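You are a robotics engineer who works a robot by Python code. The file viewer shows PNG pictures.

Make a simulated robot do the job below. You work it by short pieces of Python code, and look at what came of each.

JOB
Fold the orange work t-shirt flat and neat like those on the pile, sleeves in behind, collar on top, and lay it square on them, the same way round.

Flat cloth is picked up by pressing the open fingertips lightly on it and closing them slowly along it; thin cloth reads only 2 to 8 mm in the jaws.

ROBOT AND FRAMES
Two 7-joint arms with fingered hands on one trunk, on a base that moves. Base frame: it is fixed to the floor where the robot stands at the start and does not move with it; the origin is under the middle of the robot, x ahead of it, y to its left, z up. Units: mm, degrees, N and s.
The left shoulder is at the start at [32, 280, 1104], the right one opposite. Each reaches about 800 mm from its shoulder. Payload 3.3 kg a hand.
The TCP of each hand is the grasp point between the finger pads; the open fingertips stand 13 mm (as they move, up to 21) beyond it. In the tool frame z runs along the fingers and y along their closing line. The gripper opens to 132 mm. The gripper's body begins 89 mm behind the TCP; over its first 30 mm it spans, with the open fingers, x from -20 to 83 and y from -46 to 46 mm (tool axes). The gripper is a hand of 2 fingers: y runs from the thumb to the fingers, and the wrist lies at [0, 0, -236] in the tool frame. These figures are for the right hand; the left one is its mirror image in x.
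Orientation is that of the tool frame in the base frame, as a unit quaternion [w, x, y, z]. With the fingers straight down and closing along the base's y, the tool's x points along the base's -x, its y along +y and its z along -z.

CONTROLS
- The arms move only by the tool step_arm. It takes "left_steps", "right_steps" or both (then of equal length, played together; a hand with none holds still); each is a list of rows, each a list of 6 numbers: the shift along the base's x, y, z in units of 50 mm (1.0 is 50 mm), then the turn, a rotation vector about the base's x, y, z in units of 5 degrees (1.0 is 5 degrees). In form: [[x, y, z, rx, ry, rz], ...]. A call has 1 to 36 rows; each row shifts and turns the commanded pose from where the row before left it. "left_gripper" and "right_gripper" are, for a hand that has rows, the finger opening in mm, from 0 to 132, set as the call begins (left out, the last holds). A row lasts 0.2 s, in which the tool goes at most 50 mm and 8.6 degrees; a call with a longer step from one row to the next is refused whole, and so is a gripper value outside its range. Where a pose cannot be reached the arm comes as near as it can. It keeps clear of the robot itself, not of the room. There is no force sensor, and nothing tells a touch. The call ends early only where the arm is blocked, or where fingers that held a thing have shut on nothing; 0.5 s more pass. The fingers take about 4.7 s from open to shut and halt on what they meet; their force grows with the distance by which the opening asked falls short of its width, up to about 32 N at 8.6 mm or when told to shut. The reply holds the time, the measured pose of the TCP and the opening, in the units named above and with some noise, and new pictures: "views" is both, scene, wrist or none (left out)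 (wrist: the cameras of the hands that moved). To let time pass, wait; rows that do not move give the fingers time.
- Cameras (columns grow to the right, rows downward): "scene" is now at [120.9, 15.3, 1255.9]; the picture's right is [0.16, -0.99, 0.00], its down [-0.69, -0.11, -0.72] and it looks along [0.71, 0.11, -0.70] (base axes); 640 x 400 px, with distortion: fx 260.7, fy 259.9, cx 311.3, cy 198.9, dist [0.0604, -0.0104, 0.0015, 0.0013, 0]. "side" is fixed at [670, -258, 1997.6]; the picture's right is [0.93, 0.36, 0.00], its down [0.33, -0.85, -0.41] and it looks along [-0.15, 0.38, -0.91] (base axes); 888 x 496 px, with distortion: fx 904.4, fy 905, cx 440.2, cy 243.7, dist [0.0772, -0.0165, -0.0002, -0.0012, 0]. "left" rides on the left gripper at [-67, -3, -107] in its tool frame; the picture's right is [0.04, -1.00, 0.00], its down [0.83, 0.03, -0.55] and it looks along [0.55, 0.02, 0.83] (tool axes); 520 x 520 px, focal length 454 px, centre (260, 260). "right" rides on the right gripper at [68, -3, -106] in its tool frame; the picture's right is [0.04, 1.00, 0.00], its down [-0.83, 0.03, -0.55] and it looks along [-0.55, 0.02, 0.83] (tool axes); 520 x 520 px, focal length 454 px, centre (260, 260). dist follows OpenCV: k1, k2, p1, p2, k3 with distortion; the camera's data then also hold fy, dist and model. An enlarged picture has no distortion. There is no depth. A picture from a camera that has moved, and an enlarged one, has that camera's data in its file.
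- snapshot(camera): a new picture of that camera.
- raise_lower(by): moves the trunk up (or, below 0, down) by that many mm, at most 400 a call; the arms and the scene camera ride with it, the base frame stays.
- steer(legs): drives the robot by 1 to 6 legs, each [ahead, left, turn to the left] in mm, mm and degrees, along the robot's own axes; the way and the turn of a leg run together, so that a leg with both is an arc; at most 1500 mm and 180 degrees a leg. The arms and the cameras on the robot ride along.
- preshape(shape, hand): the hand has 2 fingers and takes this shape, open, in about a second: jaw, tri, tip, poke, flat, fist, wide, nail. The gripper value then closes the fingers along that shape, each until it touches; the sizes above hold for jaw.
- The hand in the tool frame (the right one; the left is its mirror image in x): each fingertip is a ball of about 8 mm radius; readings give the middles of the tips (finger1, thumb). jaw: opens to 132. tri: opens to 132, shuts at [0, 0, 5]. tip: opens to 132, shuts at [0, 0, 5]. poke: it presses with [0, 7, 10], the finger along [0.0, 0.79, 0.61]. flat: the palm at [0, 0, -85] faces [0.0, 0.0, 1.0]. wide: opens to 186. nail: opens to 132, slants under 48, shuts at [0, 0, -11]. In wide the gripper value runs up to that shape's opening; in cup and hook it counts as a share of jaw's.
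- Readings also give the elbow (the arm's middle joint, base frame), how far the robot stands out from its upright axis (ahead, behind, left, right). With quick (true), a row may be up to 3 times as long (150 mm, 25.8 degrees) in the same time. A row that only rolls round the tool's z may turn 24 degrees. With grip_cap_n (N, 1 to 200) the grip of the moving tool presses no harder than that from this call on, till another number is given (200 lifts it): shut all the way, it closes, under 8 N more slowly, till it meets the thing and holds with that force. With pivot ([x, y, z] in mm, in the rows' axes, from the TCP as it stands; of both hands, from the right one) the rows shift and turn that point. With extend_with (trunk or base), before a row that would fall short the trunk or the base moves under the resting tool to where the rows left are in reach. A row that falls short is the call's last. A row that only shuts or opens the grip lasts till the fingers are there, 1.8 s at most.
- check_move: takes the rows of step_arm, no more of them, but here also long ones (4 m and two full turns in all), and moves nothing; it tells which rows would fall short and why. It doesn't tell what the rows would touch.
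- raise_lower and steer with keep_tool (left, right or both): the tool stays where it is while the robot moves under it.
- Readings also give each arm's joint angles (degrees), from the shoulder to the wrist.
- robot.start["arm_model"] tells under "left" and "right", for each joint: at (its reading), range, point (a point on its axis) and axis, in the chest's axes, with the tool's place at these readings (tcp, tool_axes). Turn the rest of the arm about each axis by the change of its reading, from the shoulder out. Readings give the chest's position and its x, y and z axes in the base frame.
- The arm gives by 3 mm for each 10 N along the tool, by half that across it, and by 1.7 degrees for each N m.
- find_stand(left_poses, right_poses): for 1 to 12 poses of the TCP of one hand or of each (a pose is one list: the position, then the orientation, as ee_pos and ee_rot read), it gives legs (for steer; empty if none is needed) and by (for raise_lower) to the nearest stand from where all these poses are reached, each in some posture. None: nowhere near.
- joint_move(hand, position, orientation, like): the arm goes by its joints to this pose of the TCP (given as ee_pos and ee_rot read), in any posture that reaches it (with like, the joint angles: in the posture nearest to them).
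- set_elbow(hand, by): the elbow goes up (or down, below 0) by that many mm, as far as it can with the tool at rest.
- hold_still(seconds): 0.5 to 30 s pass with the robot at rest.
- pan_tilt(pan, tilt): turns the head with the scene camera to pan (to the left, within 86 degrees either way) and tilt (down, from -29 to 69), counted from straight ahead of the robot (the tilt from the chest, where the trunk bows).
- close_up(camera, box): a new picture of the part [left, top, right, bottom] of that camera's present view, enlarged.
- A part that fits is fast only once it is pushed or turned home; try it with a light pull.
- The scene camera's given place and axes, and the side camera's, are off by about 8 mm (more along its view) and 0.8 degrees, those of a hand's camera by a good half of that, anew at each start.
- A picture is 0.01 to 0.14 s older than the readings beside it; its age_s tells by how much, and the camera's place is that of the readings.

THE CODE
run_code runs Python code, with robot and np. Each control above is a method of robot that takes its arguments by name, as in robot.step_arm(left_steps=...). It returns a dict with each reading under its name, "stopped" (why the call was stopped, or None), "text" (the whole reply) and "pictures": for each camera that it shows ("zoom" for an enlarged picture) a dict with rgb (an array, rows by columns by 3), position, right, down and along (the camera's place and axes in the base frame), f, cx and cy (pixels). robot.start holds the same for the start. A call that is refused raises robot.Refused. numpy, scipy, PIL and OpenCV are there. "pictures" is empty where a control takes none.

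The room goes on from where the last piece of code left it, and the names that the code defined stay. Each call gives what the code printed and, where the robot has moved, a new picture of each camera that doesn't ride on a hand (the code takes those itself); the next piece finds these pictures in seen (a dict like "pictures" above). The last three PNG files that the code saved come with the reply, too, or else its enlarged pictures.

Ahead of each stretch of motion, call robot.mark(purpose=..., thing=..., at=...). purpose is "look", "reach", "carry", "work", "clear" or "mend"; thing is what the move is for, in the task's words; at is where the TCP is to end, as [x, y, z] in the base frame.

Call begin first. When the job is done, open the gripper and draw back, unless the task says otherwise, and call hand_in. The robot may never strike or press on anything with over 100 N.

Request:
begin()

```text
The code runs in /workdir/runs/start0.
t: 0.0
left_ee_pos: [378.3, 239.8, 1076.6]
left_ee_rot: [0.0, 0.0, 1.0, 0.0]
left_opening: 131.9
left_shape: jaw
left_fingertips: [[0.0, 73.8, 5.0], [-0.4, -74.9, 5.0]]
left_joint angles: [158.3, 15.8, -133.8, 91.8, -73.2, 60.1, -120.1]
left_elbow: [171.0, 340.0, 1354.0]
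right_ee_pos: [343.3, -52.5, 1128.0]
right_ee_rot: [-0.001, -0.003, 1.0, -0.002]
right_opening: 131.9
right_shape: jaw
right_fingertips: [[0.0, 73.9, 4.8], [-0.2, -74.3, 5.5]]
right_joint angles: [161.6, -17.7, -131.5, 63.7, -79.6, 84.5, 60.9]
right_elbow: [150.0, -171.0, 1348.0]
trunk travel left (down, up): [-386.0, 375.0]
robot x, y, heading: [1.4, -1.0, 0.0]
stands out: [470.0, 280.0, 410.0, 340.0]
chest position: [15.9, 1.2, 1103.8]
chest axes: [[0.9981, -0.0001, -0.0616], [0.0, 1.0, -0.0011], [0.0616, 0.0011, 0.9981]]
head pan, tilt: [9.0, 44.0]
at 0 s; pictures: scene, side
```

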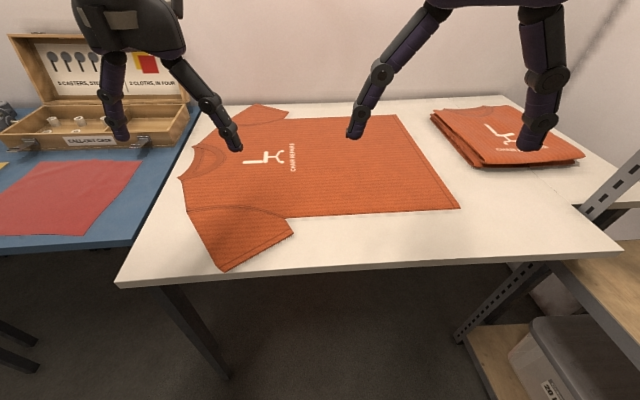

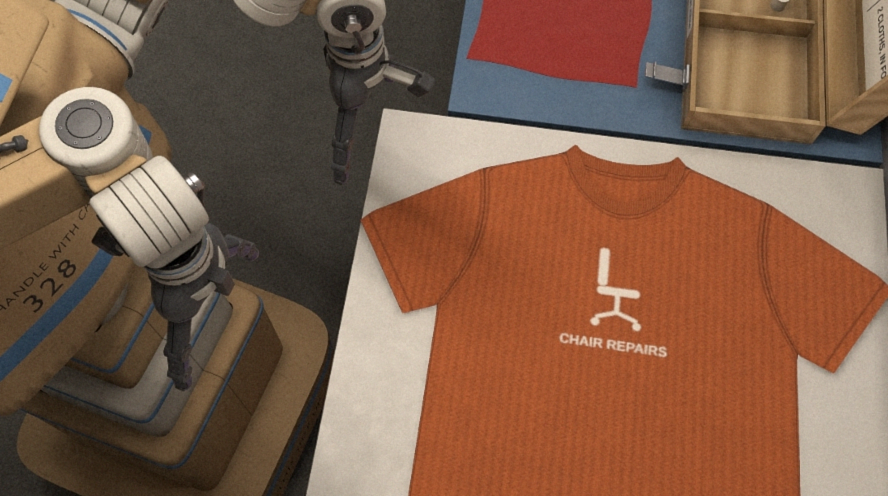

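```python
import numpy as np, cv2, json
from PIL import Image
print(robot.start.keys())
for k,v in robot.start['pictures'].items():
    print(k,{a:b for a,b in v.items() if a!='rgb'})
print(robot.start['arm_model'])
r=robot.close_up(camera='scene',box=[410,80,610,205])
Image.fromarray(r['pictures']['zoom']['rgb']).save('pile.png')
print(r['text'])
r=robot.close_up(camera='scene',box=[150,80,480,290])
Image.fromarray(r['pictures']['zoom']['rgb']).save('shirt.png')
print(r['text'])
r1=robot.snapshot(camera='left');r2=robot.snapshot(camera='right')
Image.fromarray(np.hstack([r1['pictures']['left']['rgb'],r2['pictures']['right']['rgb']])).save('hands.png')
```

```text
dict_keys(['stopped', 'text', 't', 'left_ee_pos', 'left_ee_rot', 'left_opening', 'left_shape', 'left_fingertips', 'left_joint angles', 'left_elbow', 'right_ee_pos', 'right_ee_rot', 'right_opening', 'right_shape', 'right_fingertips', 'right_joint angles', 'right_elbow', 'trunk travel left (down, up)', 'robot x, y, heading', 'stands out', 'chest position', 'chest axes', 'head pan, tilt', 'pictures', 'arm_model'])
scene {'position': array([ 120.9,   15.3, 1255.9]), 'right': array([ 1.561e-01, -9.877e-01,  5.000e-04]), 'down': array([-0.6888, -0.1092, -0.7167]), 'along': array([ 0.7079,  0.1115, -0.6974]), 'f': 260.7, 'cx': 311.3, 'cy': 198.9, 'fy': 259.9, 'dist': array([ 0.0604, -0.0104,  0.0015,  0.0013,  0.    ]), 'model': 'radial', 'age_s': 0.028}
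right {'position': array([ 275.9,  -55.7, 1234.4]), 'right': array([-0.0457,  0.9989, -0.0042]), 'down': array([0.8332, 0.0404, 0.5516]), 'along': array([ 0.5511,  0.0217, -0.8341]), 'f': 454.3, 'cx': 260.0, 'cy': 260.0, 'age_s': 0.046}
left {'position': array([ 444.9,  237.5, 1183.5]), 'right': array([-4.020e-02, -9.992e-01,  7.000e-04]), 'down': array([-0.8321,  0.0339,  0.5535]), 'along': array([-0.5531,  0.0217, -0.8328]), 'f': 454.3, 'cx': 260.0, 'cy': 260.0, 'age_s': 0.046}
side {'position': array([ 670. , -258. , 1997.6]), 'right': array([0.9324, 0.3614, 0.    ]), 'down': array([ 0.3302, -0.8519, -0.4064]), 'along': array([-0.1469,  0.3789, -0.9137]), 'f': 904.4, 'cx': 440.2, 'cy': 243.7, 'fy': 905.0, 'dist': array([ 0.0772, -0.0165, -0.0002, -0.0012,  0.    ]), 'model': 'radial', 'age_s': 0.081}
{'left': {'at': [158.32, 15.8, -133.82, 91.84, -73.21, 60.06, -120.07], 'range': [[-66.0, 170.0], [-23.0, 147.0], [-147.0, 147.0], [2.0, 144.0], [-84.0, 84.0], [-115.0, 115.0], [-172.0, 172.0]], 'point': [[16.3, 213.0, 1.0], [16.3, 279.1, 1.1], [47.1, 302.8, 79.3], [139.3, 338.4, 259.9], [289.4, 206.3, 265.2], [344.6, 237.2, 233.4], [348.1, 237.3, 178.6]], 'axis': [[0.0001, -1.0, -0.0011], [-0.9305, -0.0004, 0.3664], [-0.3525, -0.2713, -0.8956], [0.6022, 0.6668, -0.439], [-0.3754, -0.2488, -0.8929], [-0.5006, 0.8651, -0.0307], [-0.064, -0.0017, 0.9979]], 'slides': [False, False, False, False, False, False, False], 'tcp': [359.8, 237.6, -2.4], 'tool_axes': [[-0.9979, -0.0005, -0.064], [-0.0006, 1.0, 0.0017], [0.064, 0.0017, -0.9979]]}, 'right': {'at': [161.6, -17.74, -131.45, 63.72, -79.59, 84.54, 60.9], 'range': [[-66.0, 170.0], [-23.0, 147.0], [-147.0, 147.0], [2.0, 144.0], [-84.0, 84.0], [-115.0, 115.0], [-172.0, 172.0]], 'point': [[16.4, -215.3, 0.6], [16.4, -281.4, 0.5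], [42.4, -254.9, 79.6], [118.8, -172.7, 252.1], [244.5, -20.5, 284.6], [306.5, -54.5, 281.9], [310.0, -54.6, 227.0]], 'axis': [[0.0001, -1.0, -0.0011], [0.9499, 0.0004, -0.3125], [0.2976, 0.3037, 0.9051], [-0.775, 0.6304, 0.0433], [0.02, -0.044, 0.9988], [0.4813, 0.8761, 0.029], [0.0635, -0.0019, -0.998]], 'slides': [False, False, False, False, False, False, False], 'tcp': [321.5, -54.9, 46.0], 'tool_axes': [[-0.998, -0.0048, -0.0635], [-0.0047, 1.0, -0.0022], [0.0635, -0.0019, -0.998]]}}
3.22 times; it has an f, cx and cy of its own
1.90 times; it has an f, cx and cy of its own
at 0 s; pictures: pile.png, shirt.png, hands.png
```

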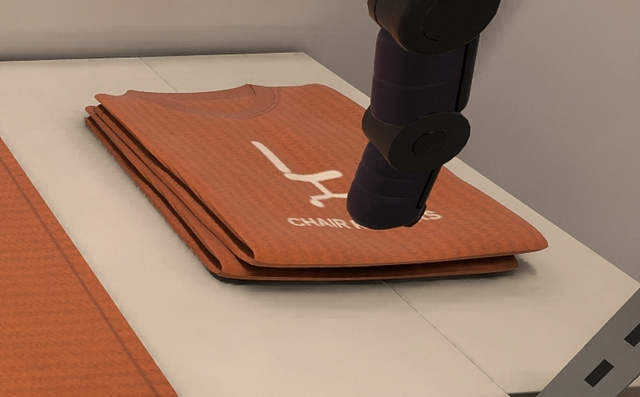

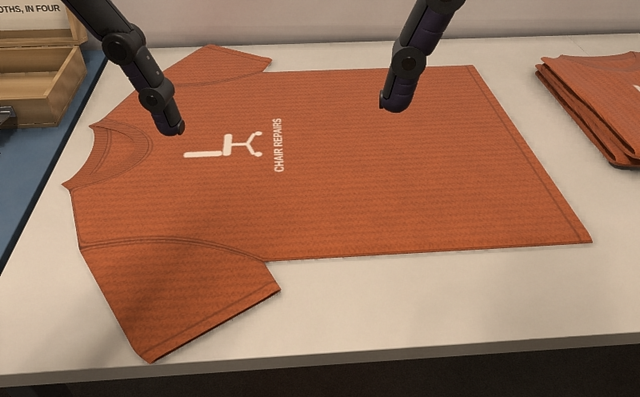

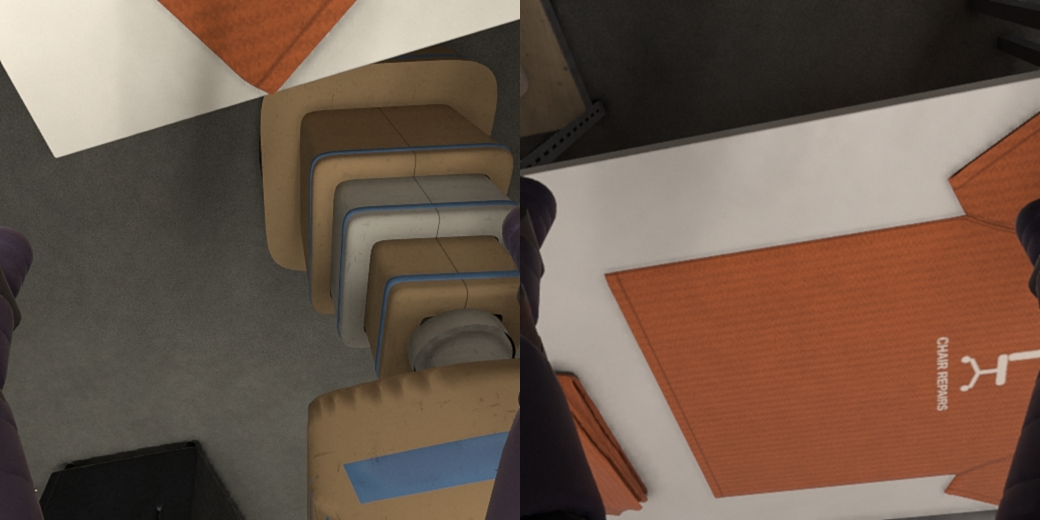

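```python
def K(p):
    return np.array([[p['f'],0,p['cx']],[0,p.get('fy',p['f']),p['cy']],[0,0,1.]])
def Rc(p):
    R=np.array([p['right'],p['down'],p['along']],float)
    U,S,Vt=np.linalg.svd(R); return U@Vt
def ray(p,u,v):
    d=p.get('dist',None)
    if d is None: d=np.zeros(5)
    x=cv2.undistortPoints(np.array([[[u,v]]],float),K(p),np.array(d,float))[0,0]
    w=Rc(p).T@np.array([x[0],x[1],1.]); return np.array(p['position'],float),w/np.linalg.norm(w)
def onz(p,u,v,z):
    o,w=ray(p,u,v); return o+w*(z-o[2])/w[2]
def tri(obs):
    A=np.zeros((3,3));b=np.zeros(3);rs=[ray(*o) for o in obs]
    for o,w in rs:
        M=np.eye(3)-np.outer(w,w);A+=M;b+=M@o
    X=np.linalg.solve(A,b)
    return X,[round(float(np.linalg.norm(np.cross(X-o,w))),1) for o,w in rs]
def proj(p,X):
    X=np.atleast_2d(np.array(X,float)); c=(X-p['position'])@Rc(p).T
    d=p.get('dist',None)
    if d is None: d=np.zeros(5)
    x=c[:,0]/c[:,2];y=c[:,1]/c[:,2];r2=x*x+y*y
    k=1+d[0]*r2+d[1]*r2**2+d[4]*r2**3
    xd=x*k+2*d[2]*x*y+d[3]*(r2+2*x*x); yd=y*k+d[2]*(r2+2*y*y)+2*d[3]*x*y
    uv=np.stack([xd*p['f']+p['cx'],yd*p.get('fy',p['f'])+p['cy']],1)
    uv[(c[:,2]<=0)|(r2>3)]=-1000
    return uv
def ortho(p,z,xr=(250,1300),yr=(-900,600),s=1.5,grid=100):
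    xs=np.arange(xr[1],xr[0],-s);ys=np.arange(yr[1],yr[0],-s)
    Y,X=np.meshgrid(ys,xs)
    uv=proj(p,np.stack([X.ravel(),Y.ravel(),np.full(X.size,z)],1)).reshape(X.shape+(2,)).astype(np.float32)
    im=cv2.remap(np.ascontiguousarray(p['rgb']),uv[...,0],uv[...,1],cv2.INTER_CUBIC)
    if grid:
        ov=im.copy()
        for x in range(int(np.ceil(xr[0]/grid)*grid),xr[1],grid):
            r=int(round((xr[1]-x)/s));cv2.line(ov,(0,r),(im.shape[1],r),(0,255,255),1);cv2.putText(im,str(x),(2,r-2),0,0.4,(0,255,0),1);cv2.putText(ov,str(x),(2,r-2),0,0.4,(0,255,0),1)
        for y in range(int(np.ceil(yr[0]/grid)*grid),yr[1],grid):
            c=int(round((yr[1]-y)/s));cv2.line(ov,(c,0),(c,im.shape[0]),(0,255,255),1);cv2.putText(im,str(y),(c+2,12),0,0.4,(0,255,0),1);cv2.putText(ov,str(y),(c+2,12),0,0.4,(0,255,0),1)
        im=cv2.addWeighted(im,0.7,ov,0.3,0)
    return im
def save(im,n): Image.fromarray(im).save(n)
P0=robot.start['pictures']
sc,sd,L,R=P0['scene'],P0['side'],P0['left'],P0['right']
print('table corner',tri([(sc,114,281),(sd,384,109),(L,56,157)]))
print('sleeve tip near',tri([(sc,223,271),(sd,362,218),(L,273,95)]))
print('sleeve lower near',tri([(sc,294,233),(sd,404,311),(R,949-520,179)]))
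print('armpit near',tri([(sc,286,218),(sd,437,304),(R,964-520,215)]))
print('hem near',tri([(sc,461,208),(R,604-520,274)]))
print('hem far',tri([(sc,397,114),(R,716-520,497)]))
print('far sleeve lower',tri([(sc,290,112),(sd,835,373),(R,944-520,491)]))
print('collar',tri([(sc,177,177),(sd,575,146)]),tri([(sc,192,146),(sd,679,157)]))
```

```text
table corner (array([311.22790447, 419.10421572, 800.37466808]), [3.8, 2.8, 5.1])
sleeve tip near (array([355.75720748, 229.11665059, 805.64248345]), [5.5, 4.3, 3.2])
sleeve lower near (array([463.16708803, 117.82669383, 804.02751478]), [10.6, 7.0, 10.4])
armpit near (array([503.0724778 , 144.52230667, 803.72210899]), [10.3, 6.3, 10.0])
hem near (array([ 548.34757015, -227.60312212,  858.257112  ]), [4.3, 4.3])
hem far (array([ 889.70406397, -118.51400986,  893.81422952]), [3.3, 3.3])
far sleeve lower (array([1040.07701635,  253.53172819,  796.78651891]), [11.0, 2.5, 11.3])
collar (array([610.30553944, 461.3584086 , 801.34566926]), [1.6, 1.6]) (array([761.915002  , 497.96312178, 799.95048679]), [3.3, 3.3])
at 0 s; pictures: none, as the robot has not moved
```

```python
save(ortho(sc,802),'o1.png');save(ortho(sd,802),'o2.png');save(ortho(R,802),'o3.png')
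```

```text
at 0 s; pictures: o1.png, o2.png, o3.png
```

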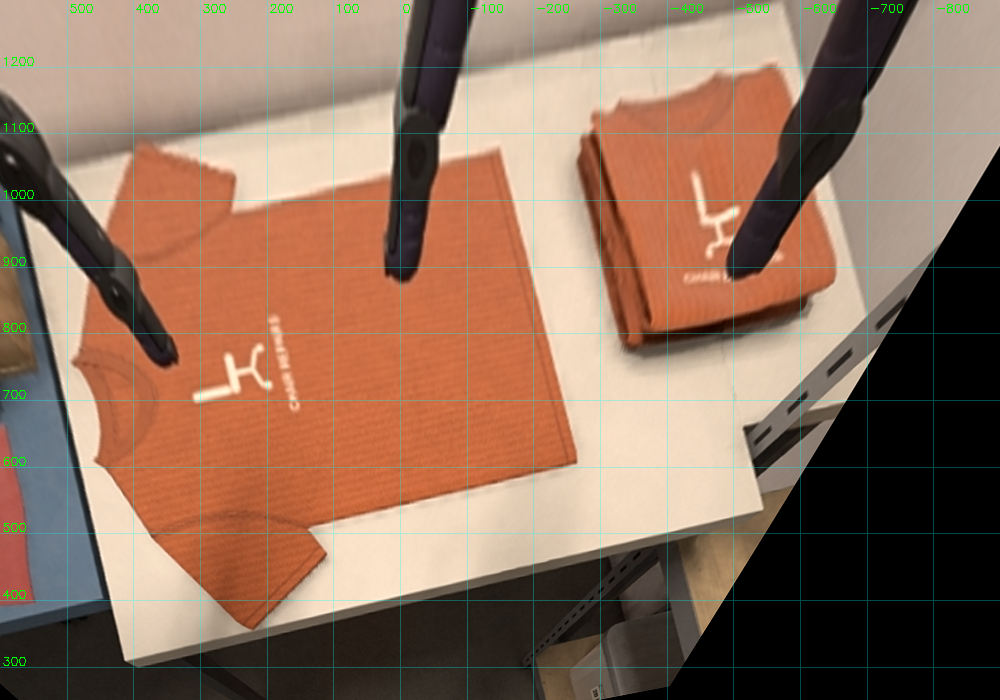

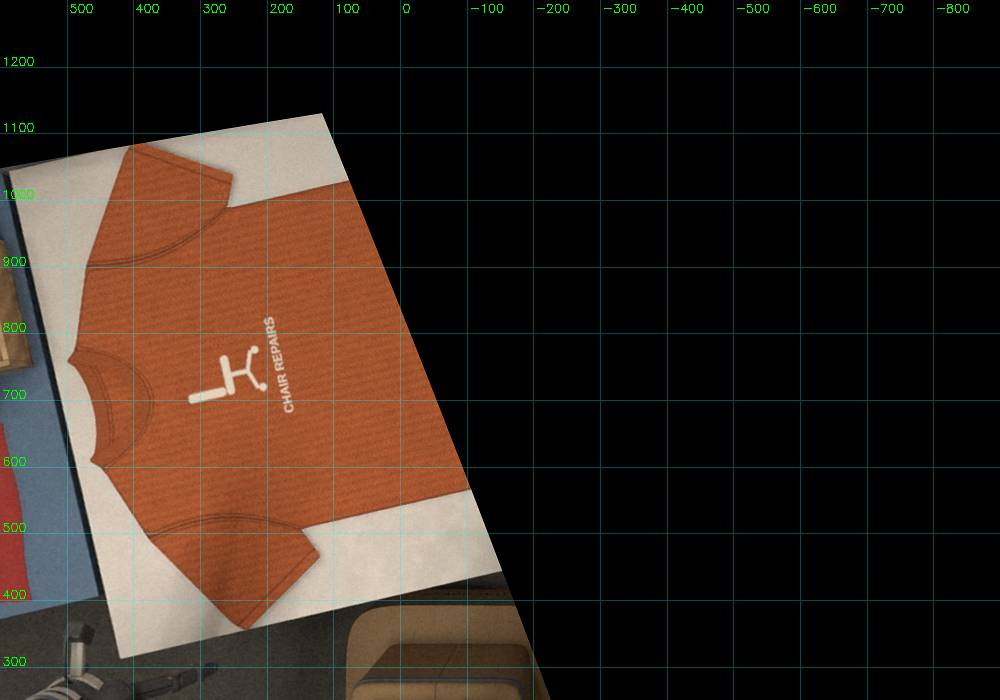

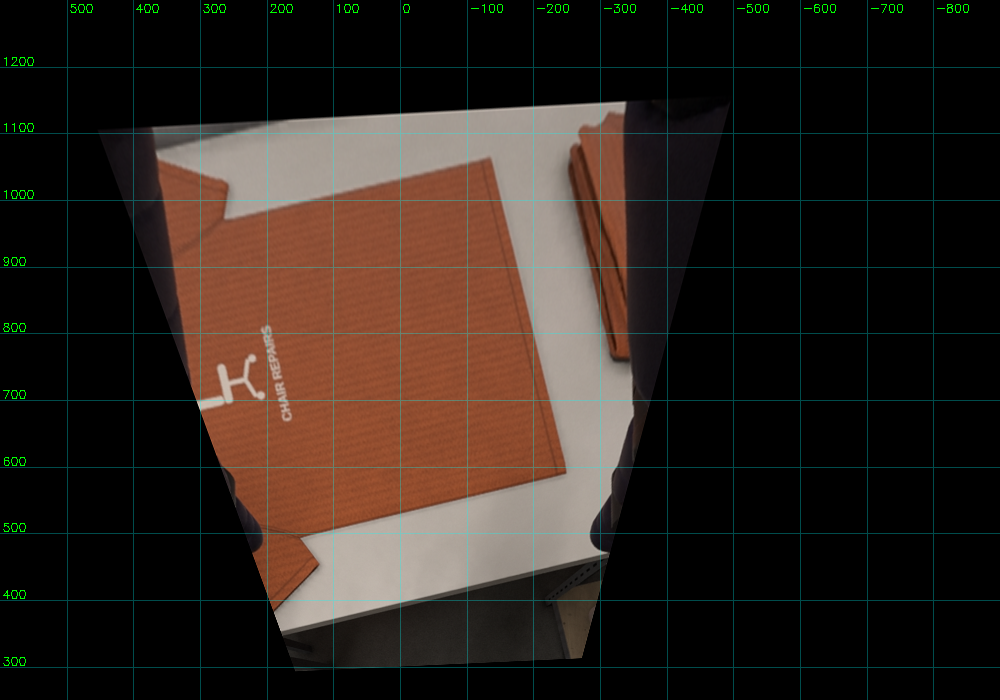

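```python
r=robot.close_up(camera='scene',box=[420,95,525,175]); z1=r['pictures']['zoom']; save(z1['rgb'],'z1.png')
r=robot.close_up(camera='right',box=[0,350,160,520]); z2=r['pictures']['zoom']; save(z2['rgb'],'z2.png')
r=robot.close_up(camera='scene',box=[400,130,640,400]); z3=r['pictures']['zoom']; save(z3['rgb'],'z3.png')
from scipy.spatial.transform import Rotation as Rot
def q2R(q): return Rot.from_quat([q[1],q[2],q[3],q[0]])
def R2q(R):
    q=R.as_quat(); return [float(q[3]),float(q[0]),float(q[1]),float(q[2])]
for x in [600,700,800,900,1000,1100]:
    r=robot.find_stand(left_poses=[[x,200,805,0,0,1,0]],right_poses=[[x,-200,805,0,0,1,0]])
    print(x,r['text'])
```

```text
600 legs: [[150.0, 0.0, 0.0]]
by: 0.0
700 legs: [[225.0, 0.0, 0.0]]
by: -100.0
800 legs: [[300.0, 0.0, 0.0]]
by: 0.0
900 legs: None
by: None
1000 legs: None
by: None
1100 legs: None
by: None
at 0 s; pictures: scene, side, z1.png, z2.png, z3.png
```

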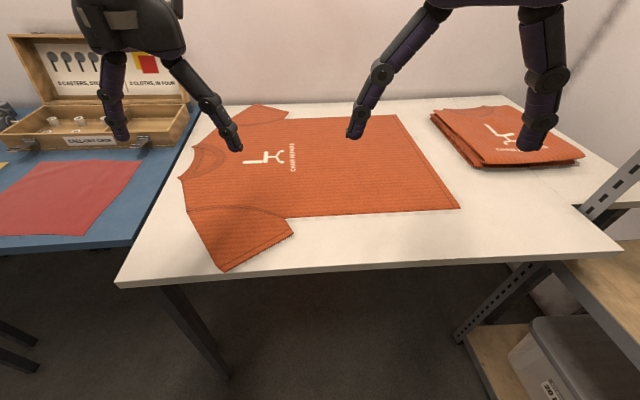

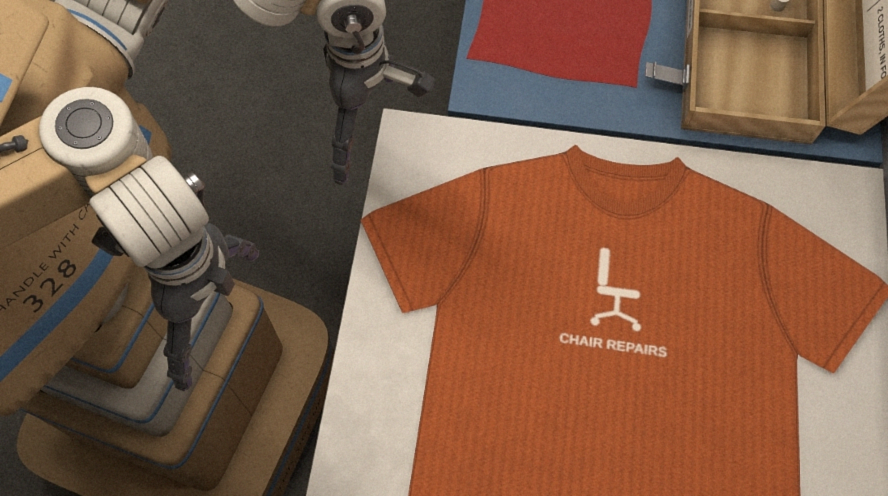

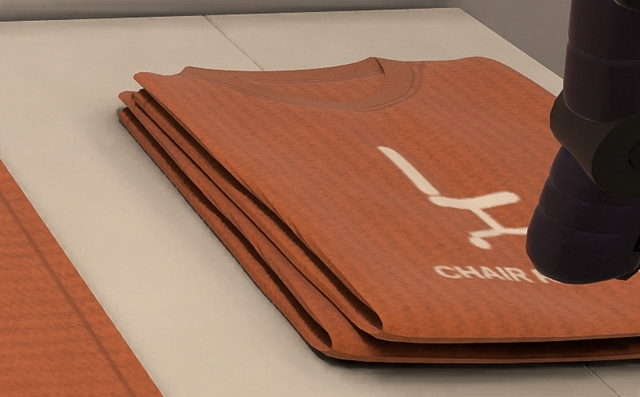

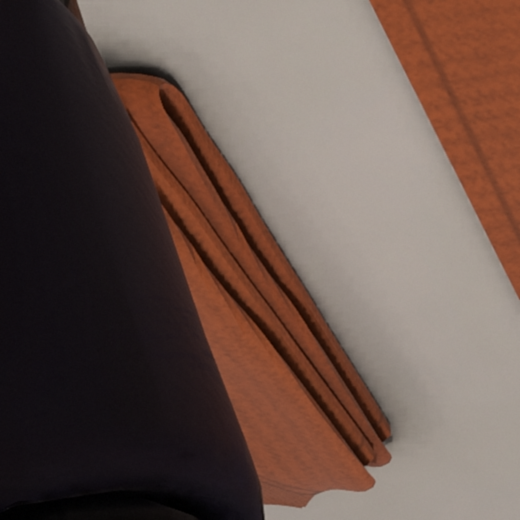

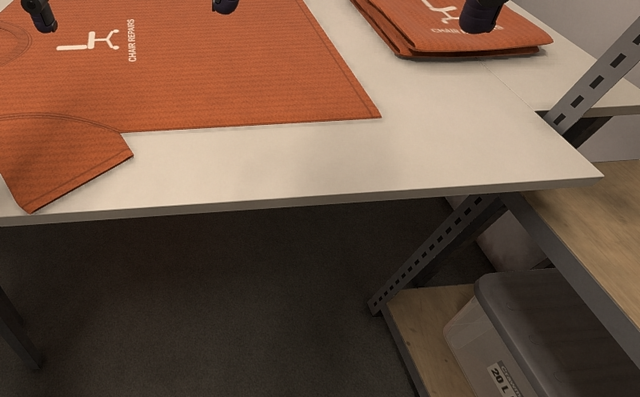

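```python
AM=robot.start['arm_model']
def fk_chest(h,q):
    m=AM[h];T=np.eye(4);pts=[]
    for i in range(7):
        a=np.array(m['axis'][i]);a=a/np.linalg.norm(a);p=np.array(m['point'][i])
        pts.append(T[:3,:3]@p+T[:3,3])
        Rr=Rot.from_rotvec(a*np.radians(q[i]-m['at'][i])).as_matrix()
        M=np.eye(4);M[:3,:3]=Rr;M[:3,3]=p-Rr@p;T=T@M
    return T[:3,:3]@np.array(m['tcp'])+T[:3,3],T[:3,:3]@np.array(m['tool_axes']).T,np.array(pts)
for h in ['left','right']:
    for q in ([0,0,0,0,0,0,0],[90,0,0,0,0,0,0],[90,0,0,90,0,0,0]):
        p,Rm,pts=fk_chest(h,q);print(h,q,p.round(),Rm.round(2).T.tolist(),pts.round().tolist())
down=q2R([0,0,1,0])
for tilt in [0,30,45,60,75]:
    q=R2q(Rot.from_euler('y',-tilt,degrees=True)*down)
    for x in [700,800,900,1000,1100]:
        r=robot.find_stand(right_poses=[[x,-280,805]+q])
        print(tilt,x,r['legs'],r['by'])
```

```text
left [0, 0, 0, 0, 0, 0, 0] [  19.  280. -795.] [[-0.0, 1.0, 0.0], [1.0, 0.0, 0.0], [0.0, 0.0, -1.0]] [[16.0, 213.0, 1.0], [16.0, 279.0, 1.0], [17.0, 279.0, -86.0], [46.0, 279.0, -290.0], [18.0, 280.0, -488.0], [18.0, 280.0, -559.0], [19.0, 280.0, -614.0]]
left [90, 0, 0, 0, 0, 0, 0] [813. 279.   4.] [[-0.0, 1.0, 0.0], [-0.0, -0.0, 1.0], [1.0, 0.0, 0.0]] [[16.0, 213.0, 1.0], [16.0, 279.0, 1.0], [104.0, 279.0, 1.0], [307.0, 279.0, 30.0], [506.0, 279.0, 3.0], [576.0, 279.0, 3.0], [631.0, 279.0, 3.0]]
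left [90, 0, 0, 90, 0, 0, 0] [334. 278. 536.] [[-0.0, 1.0, 0.0], [-1.0, -0.0, -0.0], [-0.0, -0.0, 1.0]] [[16.0, 213.0, 1.0], [16.0, 279.0, 1.0], [104.0, 279.0, 1.0], [307.0, 279.0, 30.0], [335.0, 279.0, 229.0], [335.0, 279.0, 299.0], [335.0, 279.0, 354.0]]
right [0, 0, 0, 0, 0, 0, 0] [  19. -281. -796.] [[-0.0, 1.0, 0.0], [1.0, 0.0, 0.0], [0.0, 0.0, -1.0]] [[16.0, -215.0, 1.0], [16.0, -281.0, 1.0], [17.0, -281.0, -87.0], [46.0, -281.0, -291.0], [18.0, -281.0, -489.0], [18.0, -281.0, -559.0], [18.0, -281.0, -614.0]]
right [90, 0, 0, 0, 0, 0, 0] [ 813. -281.    3.] [[-0.0, 1.0, 0.0], [-0.0, -0.0, 1.0], [1.0, 0.0, 0.0]] [[16.0, -215.0, 1.0], [16.0, -281.0, 1.0], [104.0, -281.0, 1.0], [307.0, -282.0, 30.0], [506.0, -281.0, 2.0], [576.0, -281.0, 2.0], [631.0, -281.0, 3.0]]
right [90, 0, 0, 90, 0, 0, 0] [ 334. -282.  535.] [[-0.0, 1.0, 0.0], [-1.0, -0.0, -0.0], [-0.0, -0.0, 1.0]] [[16.0, -215.0, 1.0], [16.0, -281.0, 1.0], [104.0, -281.0, 1.0], [307.0, -282.0, 30.0], [335.0, -282.0, 228.0], [335.0, -282.0, 299.0], [335.0, -282.0, 354.0]]
0 700 [[225.0, 0.0, 0.0]] 0.0
0 800 [[300.0, 0.0, 0.0], [0.0, 0.0, 15.0]] 0.0
0 900 [[300.0, 0.0, 0.0], [0.0, 0.0, 30.0]] 0.0
0 1000 [[300.0, -150.0, 0.0], [0.0, 0.0, 60.0]] 0.0
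0 1100 [[375.0, -225.0, 0.0], [0.0, 0.0, 60.0]] 0.0
30 700 [[150.0, 0.0, 0.0]] 0.0
30 800 [[225.0, 0.0, 0.0]] 0.0
30 900 [[225.0, 0.0, 0.0], [0.0, 0.0, 15.0]] -100.0
30 1000 [[300.0, 0.0, 0.0], [0.0, 0.0, 30.0]] 0.0
30 1100 [[300.0, -75.0, 0.0], [0.0, 0.0, 60.0]] 0.0
45 700 [[75.0, 0.0, 0.0]] 0.0
45 800 [[150.0, 0.0, 0.0]] -100.0
45 900 [[300.0, 0.0, 0.0]] 0.0
45 1000 [[300.0, 0.0, 0.0], [0.0, 0.0, 15.0]] 0.0
45 1100 [[375.0, -225.0, 0.0], [0.0, 0.0, 30.0]] 0.0
60 700 [[75.0, 0.0, 0.0]] 0.0
60 800 [[150.0, 0.0, 0.0]] 0.0
60 900 [[225.0, 0.0, 0.0]] -100.0
60 1000 [[300.0, 0.0, 0.0], [0.0, 0.0, 15.0]] 0.0
60 1100 [[375.0, -225.0, 0.0], [0.0, 0.0, 30.0]] 0.0
75 700 [] -100.0
75 800 [[75.0, 0.0, 0.0]] -200.0
75 900 [[225.0, 0.0, 0.0]] -100.0
75 1000 [[300.0, 0.0, 0.0], [0.0, 0.0, 15.0]] 0.0
75 1100 [[375.0, -225.0, 0.0], [0.0, 0.0, 30.0]] 0.0
at 0 s; pictures: scene, side
```

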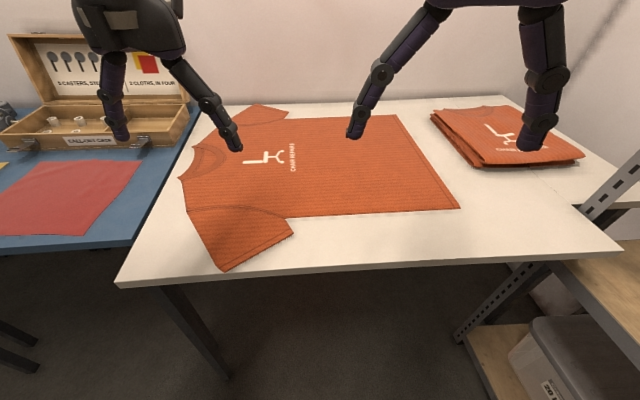

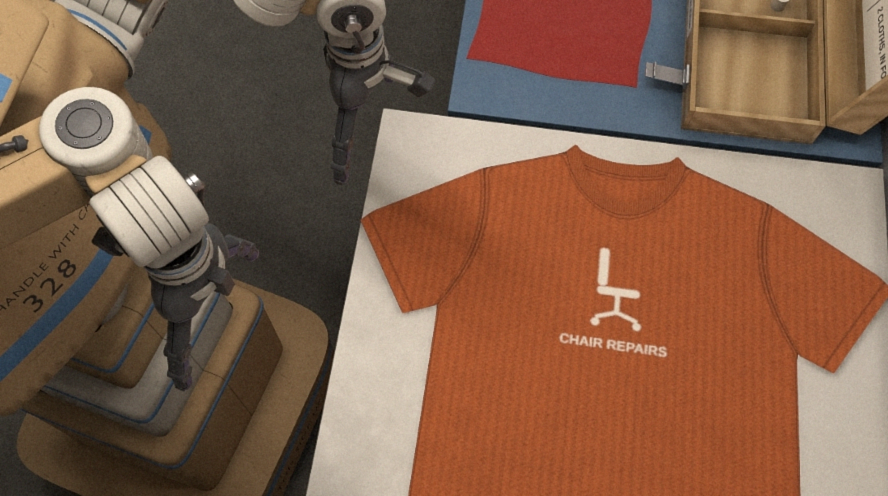

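```python
save(cv2.resize(sd['rgb'][:, :450],None,fx=2,fy=2,interpolation=cv2.INTER_CUBIC),'a.png')
save(cv2.resize(L['rgb'],None,fx=2,fy=2,interpolation=cv2.INTER_CUBIC),'b.png')
print('col top FL',tri([(sd,260,297),(L,314,156)]))
print('col top FR',tri([(sd,165,460),(L,508,148)]))
print('col bottom FL',tri([(sd,282,350),(L,302,113)]))
print('base FL',tri([(sd,322,325),(L,270,95)]))
th=np.radians(13.3);U=np.array([np.cos(th),np.sin(th),0]);V=np.array([-np.sin(th),np.cos(th),0])
def uv(p): p=np.array(p);return np.array([p@U,p@V,p[2]]).round(1)
for n,px,z in [('table FL',(114,281),800),('table FR',(624,249),800),('notch',(571,205),800),('ext FR far',(504,95),800),('post foot',(455,338),0),('post foot2',(462,342),0),('post at table',(580,212),800),('post at table',(597,222),800)]:
    print(n,uv(onz(sc,*px,z)))
print('post foot',[uv(tri([(sc,457,337),(R,600-520,108)])[0]),tri([(sc,457,337),(R,600-520,108)])[1]])
```

```text
col top FL (array([166.16551072, 159.96527427, 469.99444327]), [5.2, 5.2])
col top FR (array([ 157.84051802, -154.95646423,  472.23188359]), [14.5, 14.5])
col bottom FL (array([153.70971371, 155.01993312, 161.51804968]), [0.7, 0.7])
base FL (array([211.57540945, 225.67597112, 199.33077474]), [6.2, 6.2])
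table FL [398.7 331.8 800. ]
table FR [ 400.2 -657.6  800. ]
notch [ 523.6 -652.9  800. ]
ext FR far [1131.1 -865.7  800. ]
post foot [ 491.3 -670.     0. ]
post foot2 [ 474.6 -692.     0. ]
post at table [ 501. -655.  800.]
post at table [ 470.3 -666.2  800. ]
post foot [array([ 462.7, -609.3,  122.4]), [7.4, 7.4]]
at 0 s; pictures: a.png, b.png
```

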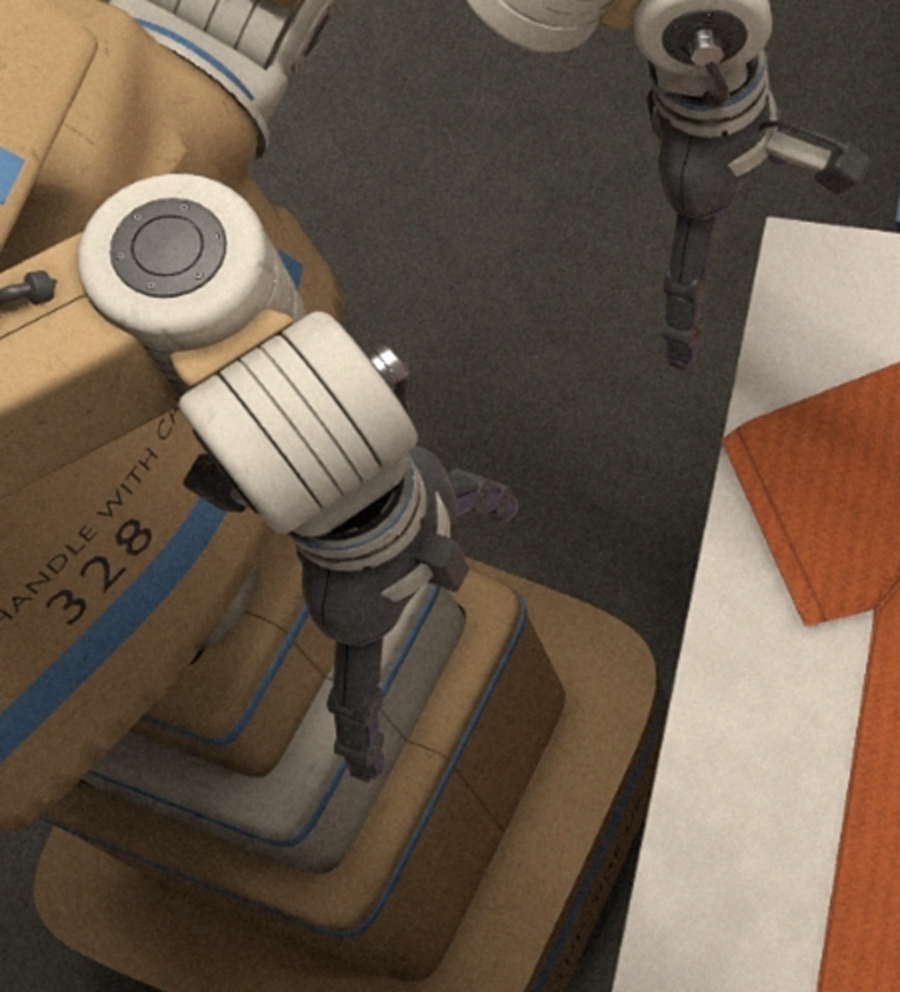

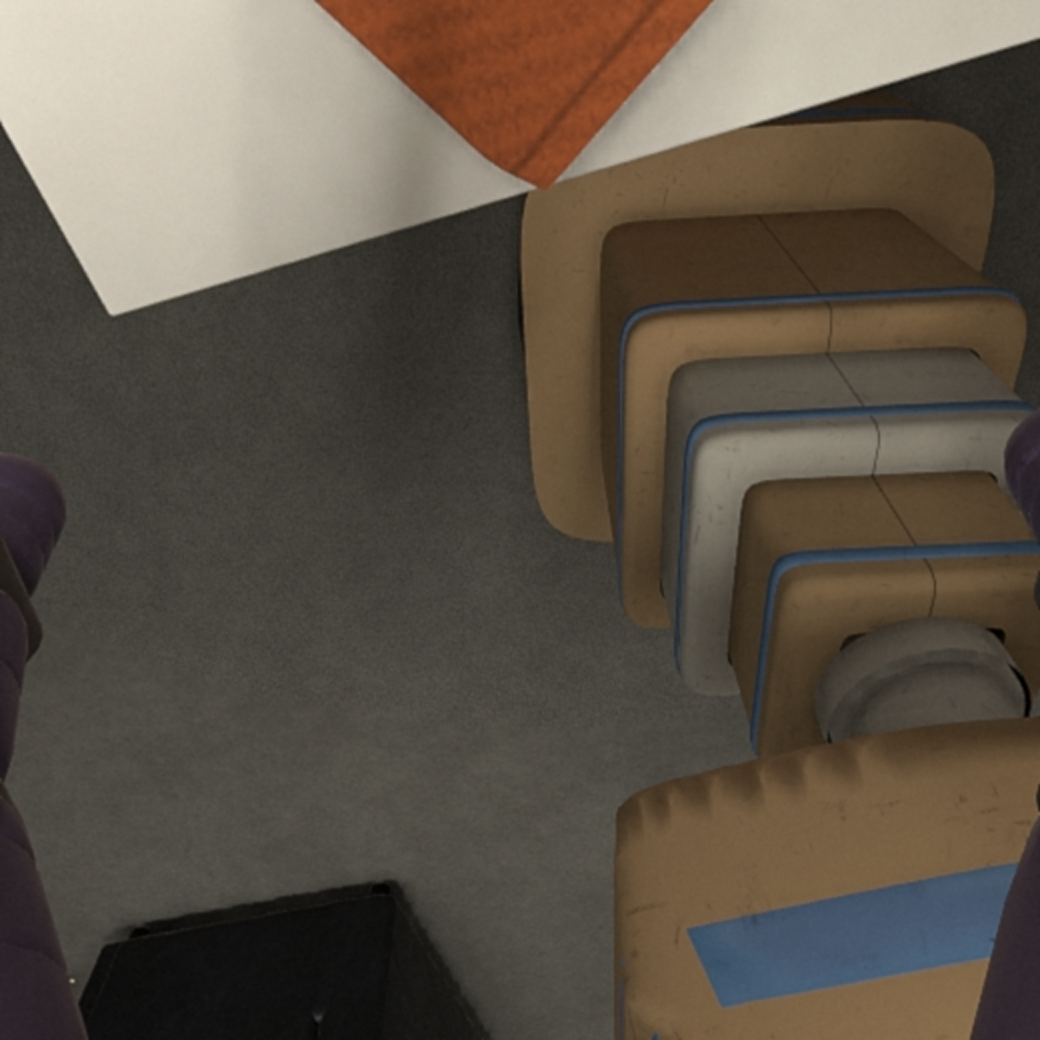

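```python
print('box3 seam',tri([(sd,145,316),(L,458,275)]))
print('box1 seam',tri([(sd,221.5,378.5),(L,414,148.5)]))
print('box2 seam',tri([(sd,186,361),(L,434,205)]))
for z in (0,300,400,500): print('bin',z,onz(L,196,443,z).round(),onz(L,66,466,z).round())
robot.mark(purpose='look',thing='the pile and the shelf beside it',at=[900,-450,830])
r=robot.pan_tilt(pan=-48,tilt=24)
S1=r['pictures']['scene'];print({a:b for a,b in S1.items() if a!='rgb'})
save(cv2.resize(S1['rgb'],None,fx=2,fy=2,interpolation=cv2.INTER_CUBIC),'a.png')
```

```text
box3 seam (array([102.74676768,   3.56131472, 721.39774851]), [2.3, 2.3])
box1 seam (array([1.74138703e+02, 2.75240216e-01, 4.77866628e+02]), [6.2, 6.2])
box2 seam (array([131.40864978,  -9.25591681, 575.91314914]), [2.2, 2.2])
bin 0 [-1268.   579.     0.] [-1412.  1180.     0.]
bin 300 [-834.  493.  300.] [-941.  941.  300.]
bin 400 [-689.  464.  400.] [-784.  862.  400.]
bin 500 [-544.  435.  500.] [-627.  782.  500.]
{'position': array([ 100.8,  -74.4, 1289.8]), 'right': array([-0.7427, -0.6696,  0.0031]), 'down': array([-0.2759,  0.3018, -0.9126]), 'along': array([ 0.6102, -0.6786, -0.4089]), 'f': 260.7, 'cx': 311.3, 'cy': 198.9, 'fy': 259.9, 'dist': array([ 0.0604, -0.0104,  0.0015,  0.0013,  0.    ]), 'model': 'radial', 'age_s': 0.023}
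at 2 s; pictures: scene, side, a.png
```

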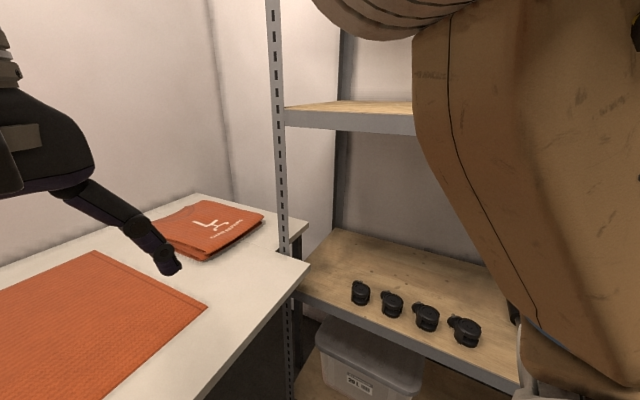

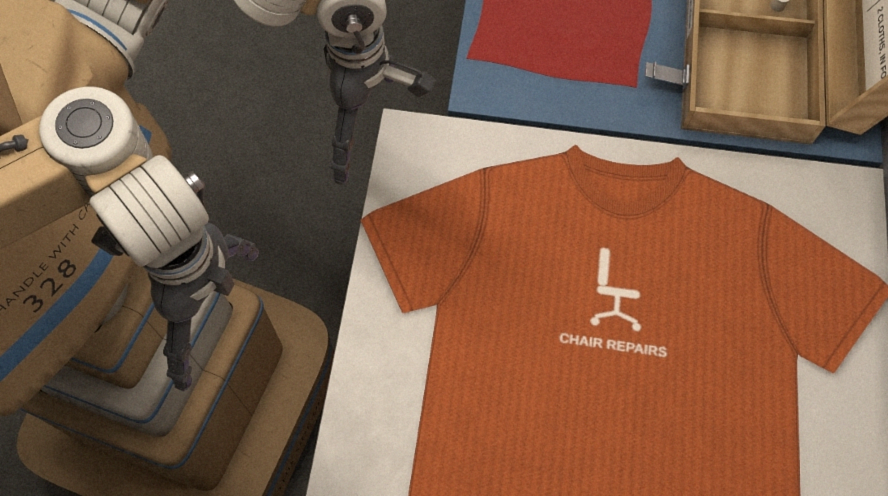

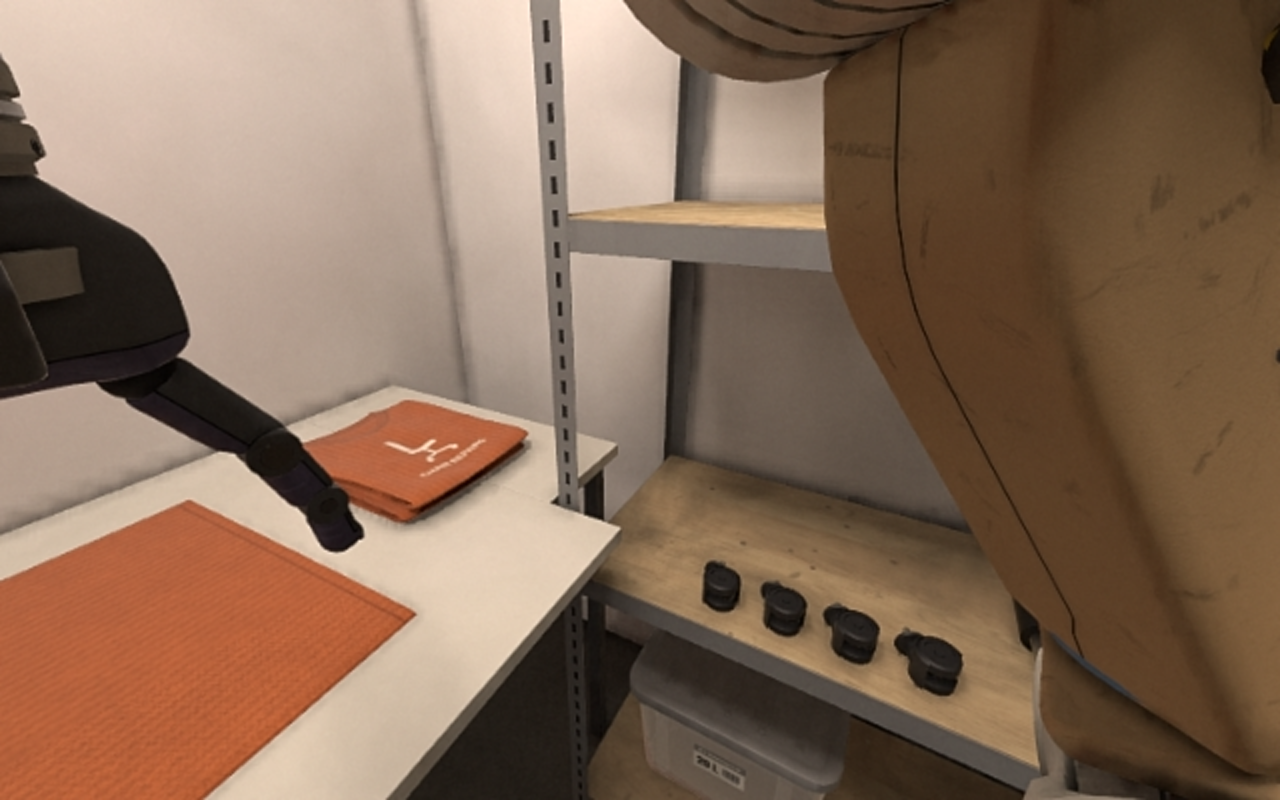

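```python
def W(u,v,z): return U*u+V*v+np.array([0,0,z])
def orthoT(p,z,ur=(300,1200),vr=(-950,450),s=1.4,grid=100):
    us=np.arange(ur[1],ur[0],-s);vs=np.arange(vr[1],vr[0],-s)
    Vv,Uu=np.meshgrid(vs,us)
    X=Uu.ravel()[:,None]*U+Vv.ravel()[:,None]*V+np.array([0,0,z])
    m=proj(p,X).reshape(Uu.shape+(2,)).astype(np.float32)
    im=cv2.remap(np.ascontiguousarray(p['rgb']),m[...,0],m[...,1],cv2.INTER_CUBIC)
    if grid:
        ov=im.copy()
        for x in range(int(np.ceil(ur[0]/grid)*grid),ur[1],grid):
            r=int(round((ur[1]-x)/s));cv2.line(ov,(0,r),(im.shape[1],r),(0,255,255),1)
            for I in (im,ov):cv2.putText(I,str(x),(2,r-2),0,0.4,(0,255,0),1)
        for y in range(int(np.ceil(vr[0]/grid)*grid),vr[1],grid):
            c=int(round((vr[1]-y)/s));cv2.line(ov,(c,0),(c,im.shape[0]),(0,255,255),1)
            for I in (im,ov):cv2.putText(I,str(y),(c+2,12),0,0.4,(0,255,0),1)
        im=cv2.addWeighted(im,0.75,ov,0.25,0)
    return im
z4=robot.close_up(camera='scene',box=[140,175,320,287])['pictures']['zoom'];save(z4['rgb'],'z4.png')
a=[orthoT(p,z,(600,1150),(-900,-420),0.9,50) for p,z in ((z4,800),(z4,825))]
save(np.hstack(a),'a.png')
a=[orthoT(p,z,(600,1150),(-900,-420),0.9,50) for p,z in ((z1,825),(z2,825))]
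save(np.hstack(a),'b.png')
for n,px,z in [('table FR',(310,264),800),('notch',(276,250),800),('ext FR',(308,222),800),('ext far',(196,193),800),('post',(279,253),800),('post',(289,255),800),('hem near',(207,307),802),('hem far',(95,250),802)]:
    print(n,uv(onz(S1,*px,z)))
for z in (660,680,700): print('shelf',z,uv(onz(S1,296,290,z)),uv(onz(S1,518,384,z)))
```

```text
table FR [ 383.1 -641.5  800. ]
notch [ 511.7 -650.3  800. ]
ext FR [ 511.9 -858.3  800. ]
ext far [1120.2 -848.   800. ]
post [ 494.1 -641.8  800. ]
post [ 461.  -648.2  800. ]
hem near [ 518.2 -386.2  802. ]
hem far [1003.2 -385.8  802. ]
shelf 660 [ 445.  -658.1  660. ] [-137.6 -663.4  660. ]
shelf 680 [ 433.4 -640.3  680. ] [-130.7 -645.4  680. ]
shelf 700 [ 421.9 -622.4  700. ] [-123.7 -627.3  700. ]
at 2 s; pictures: z4.png, a.png, b.png
```

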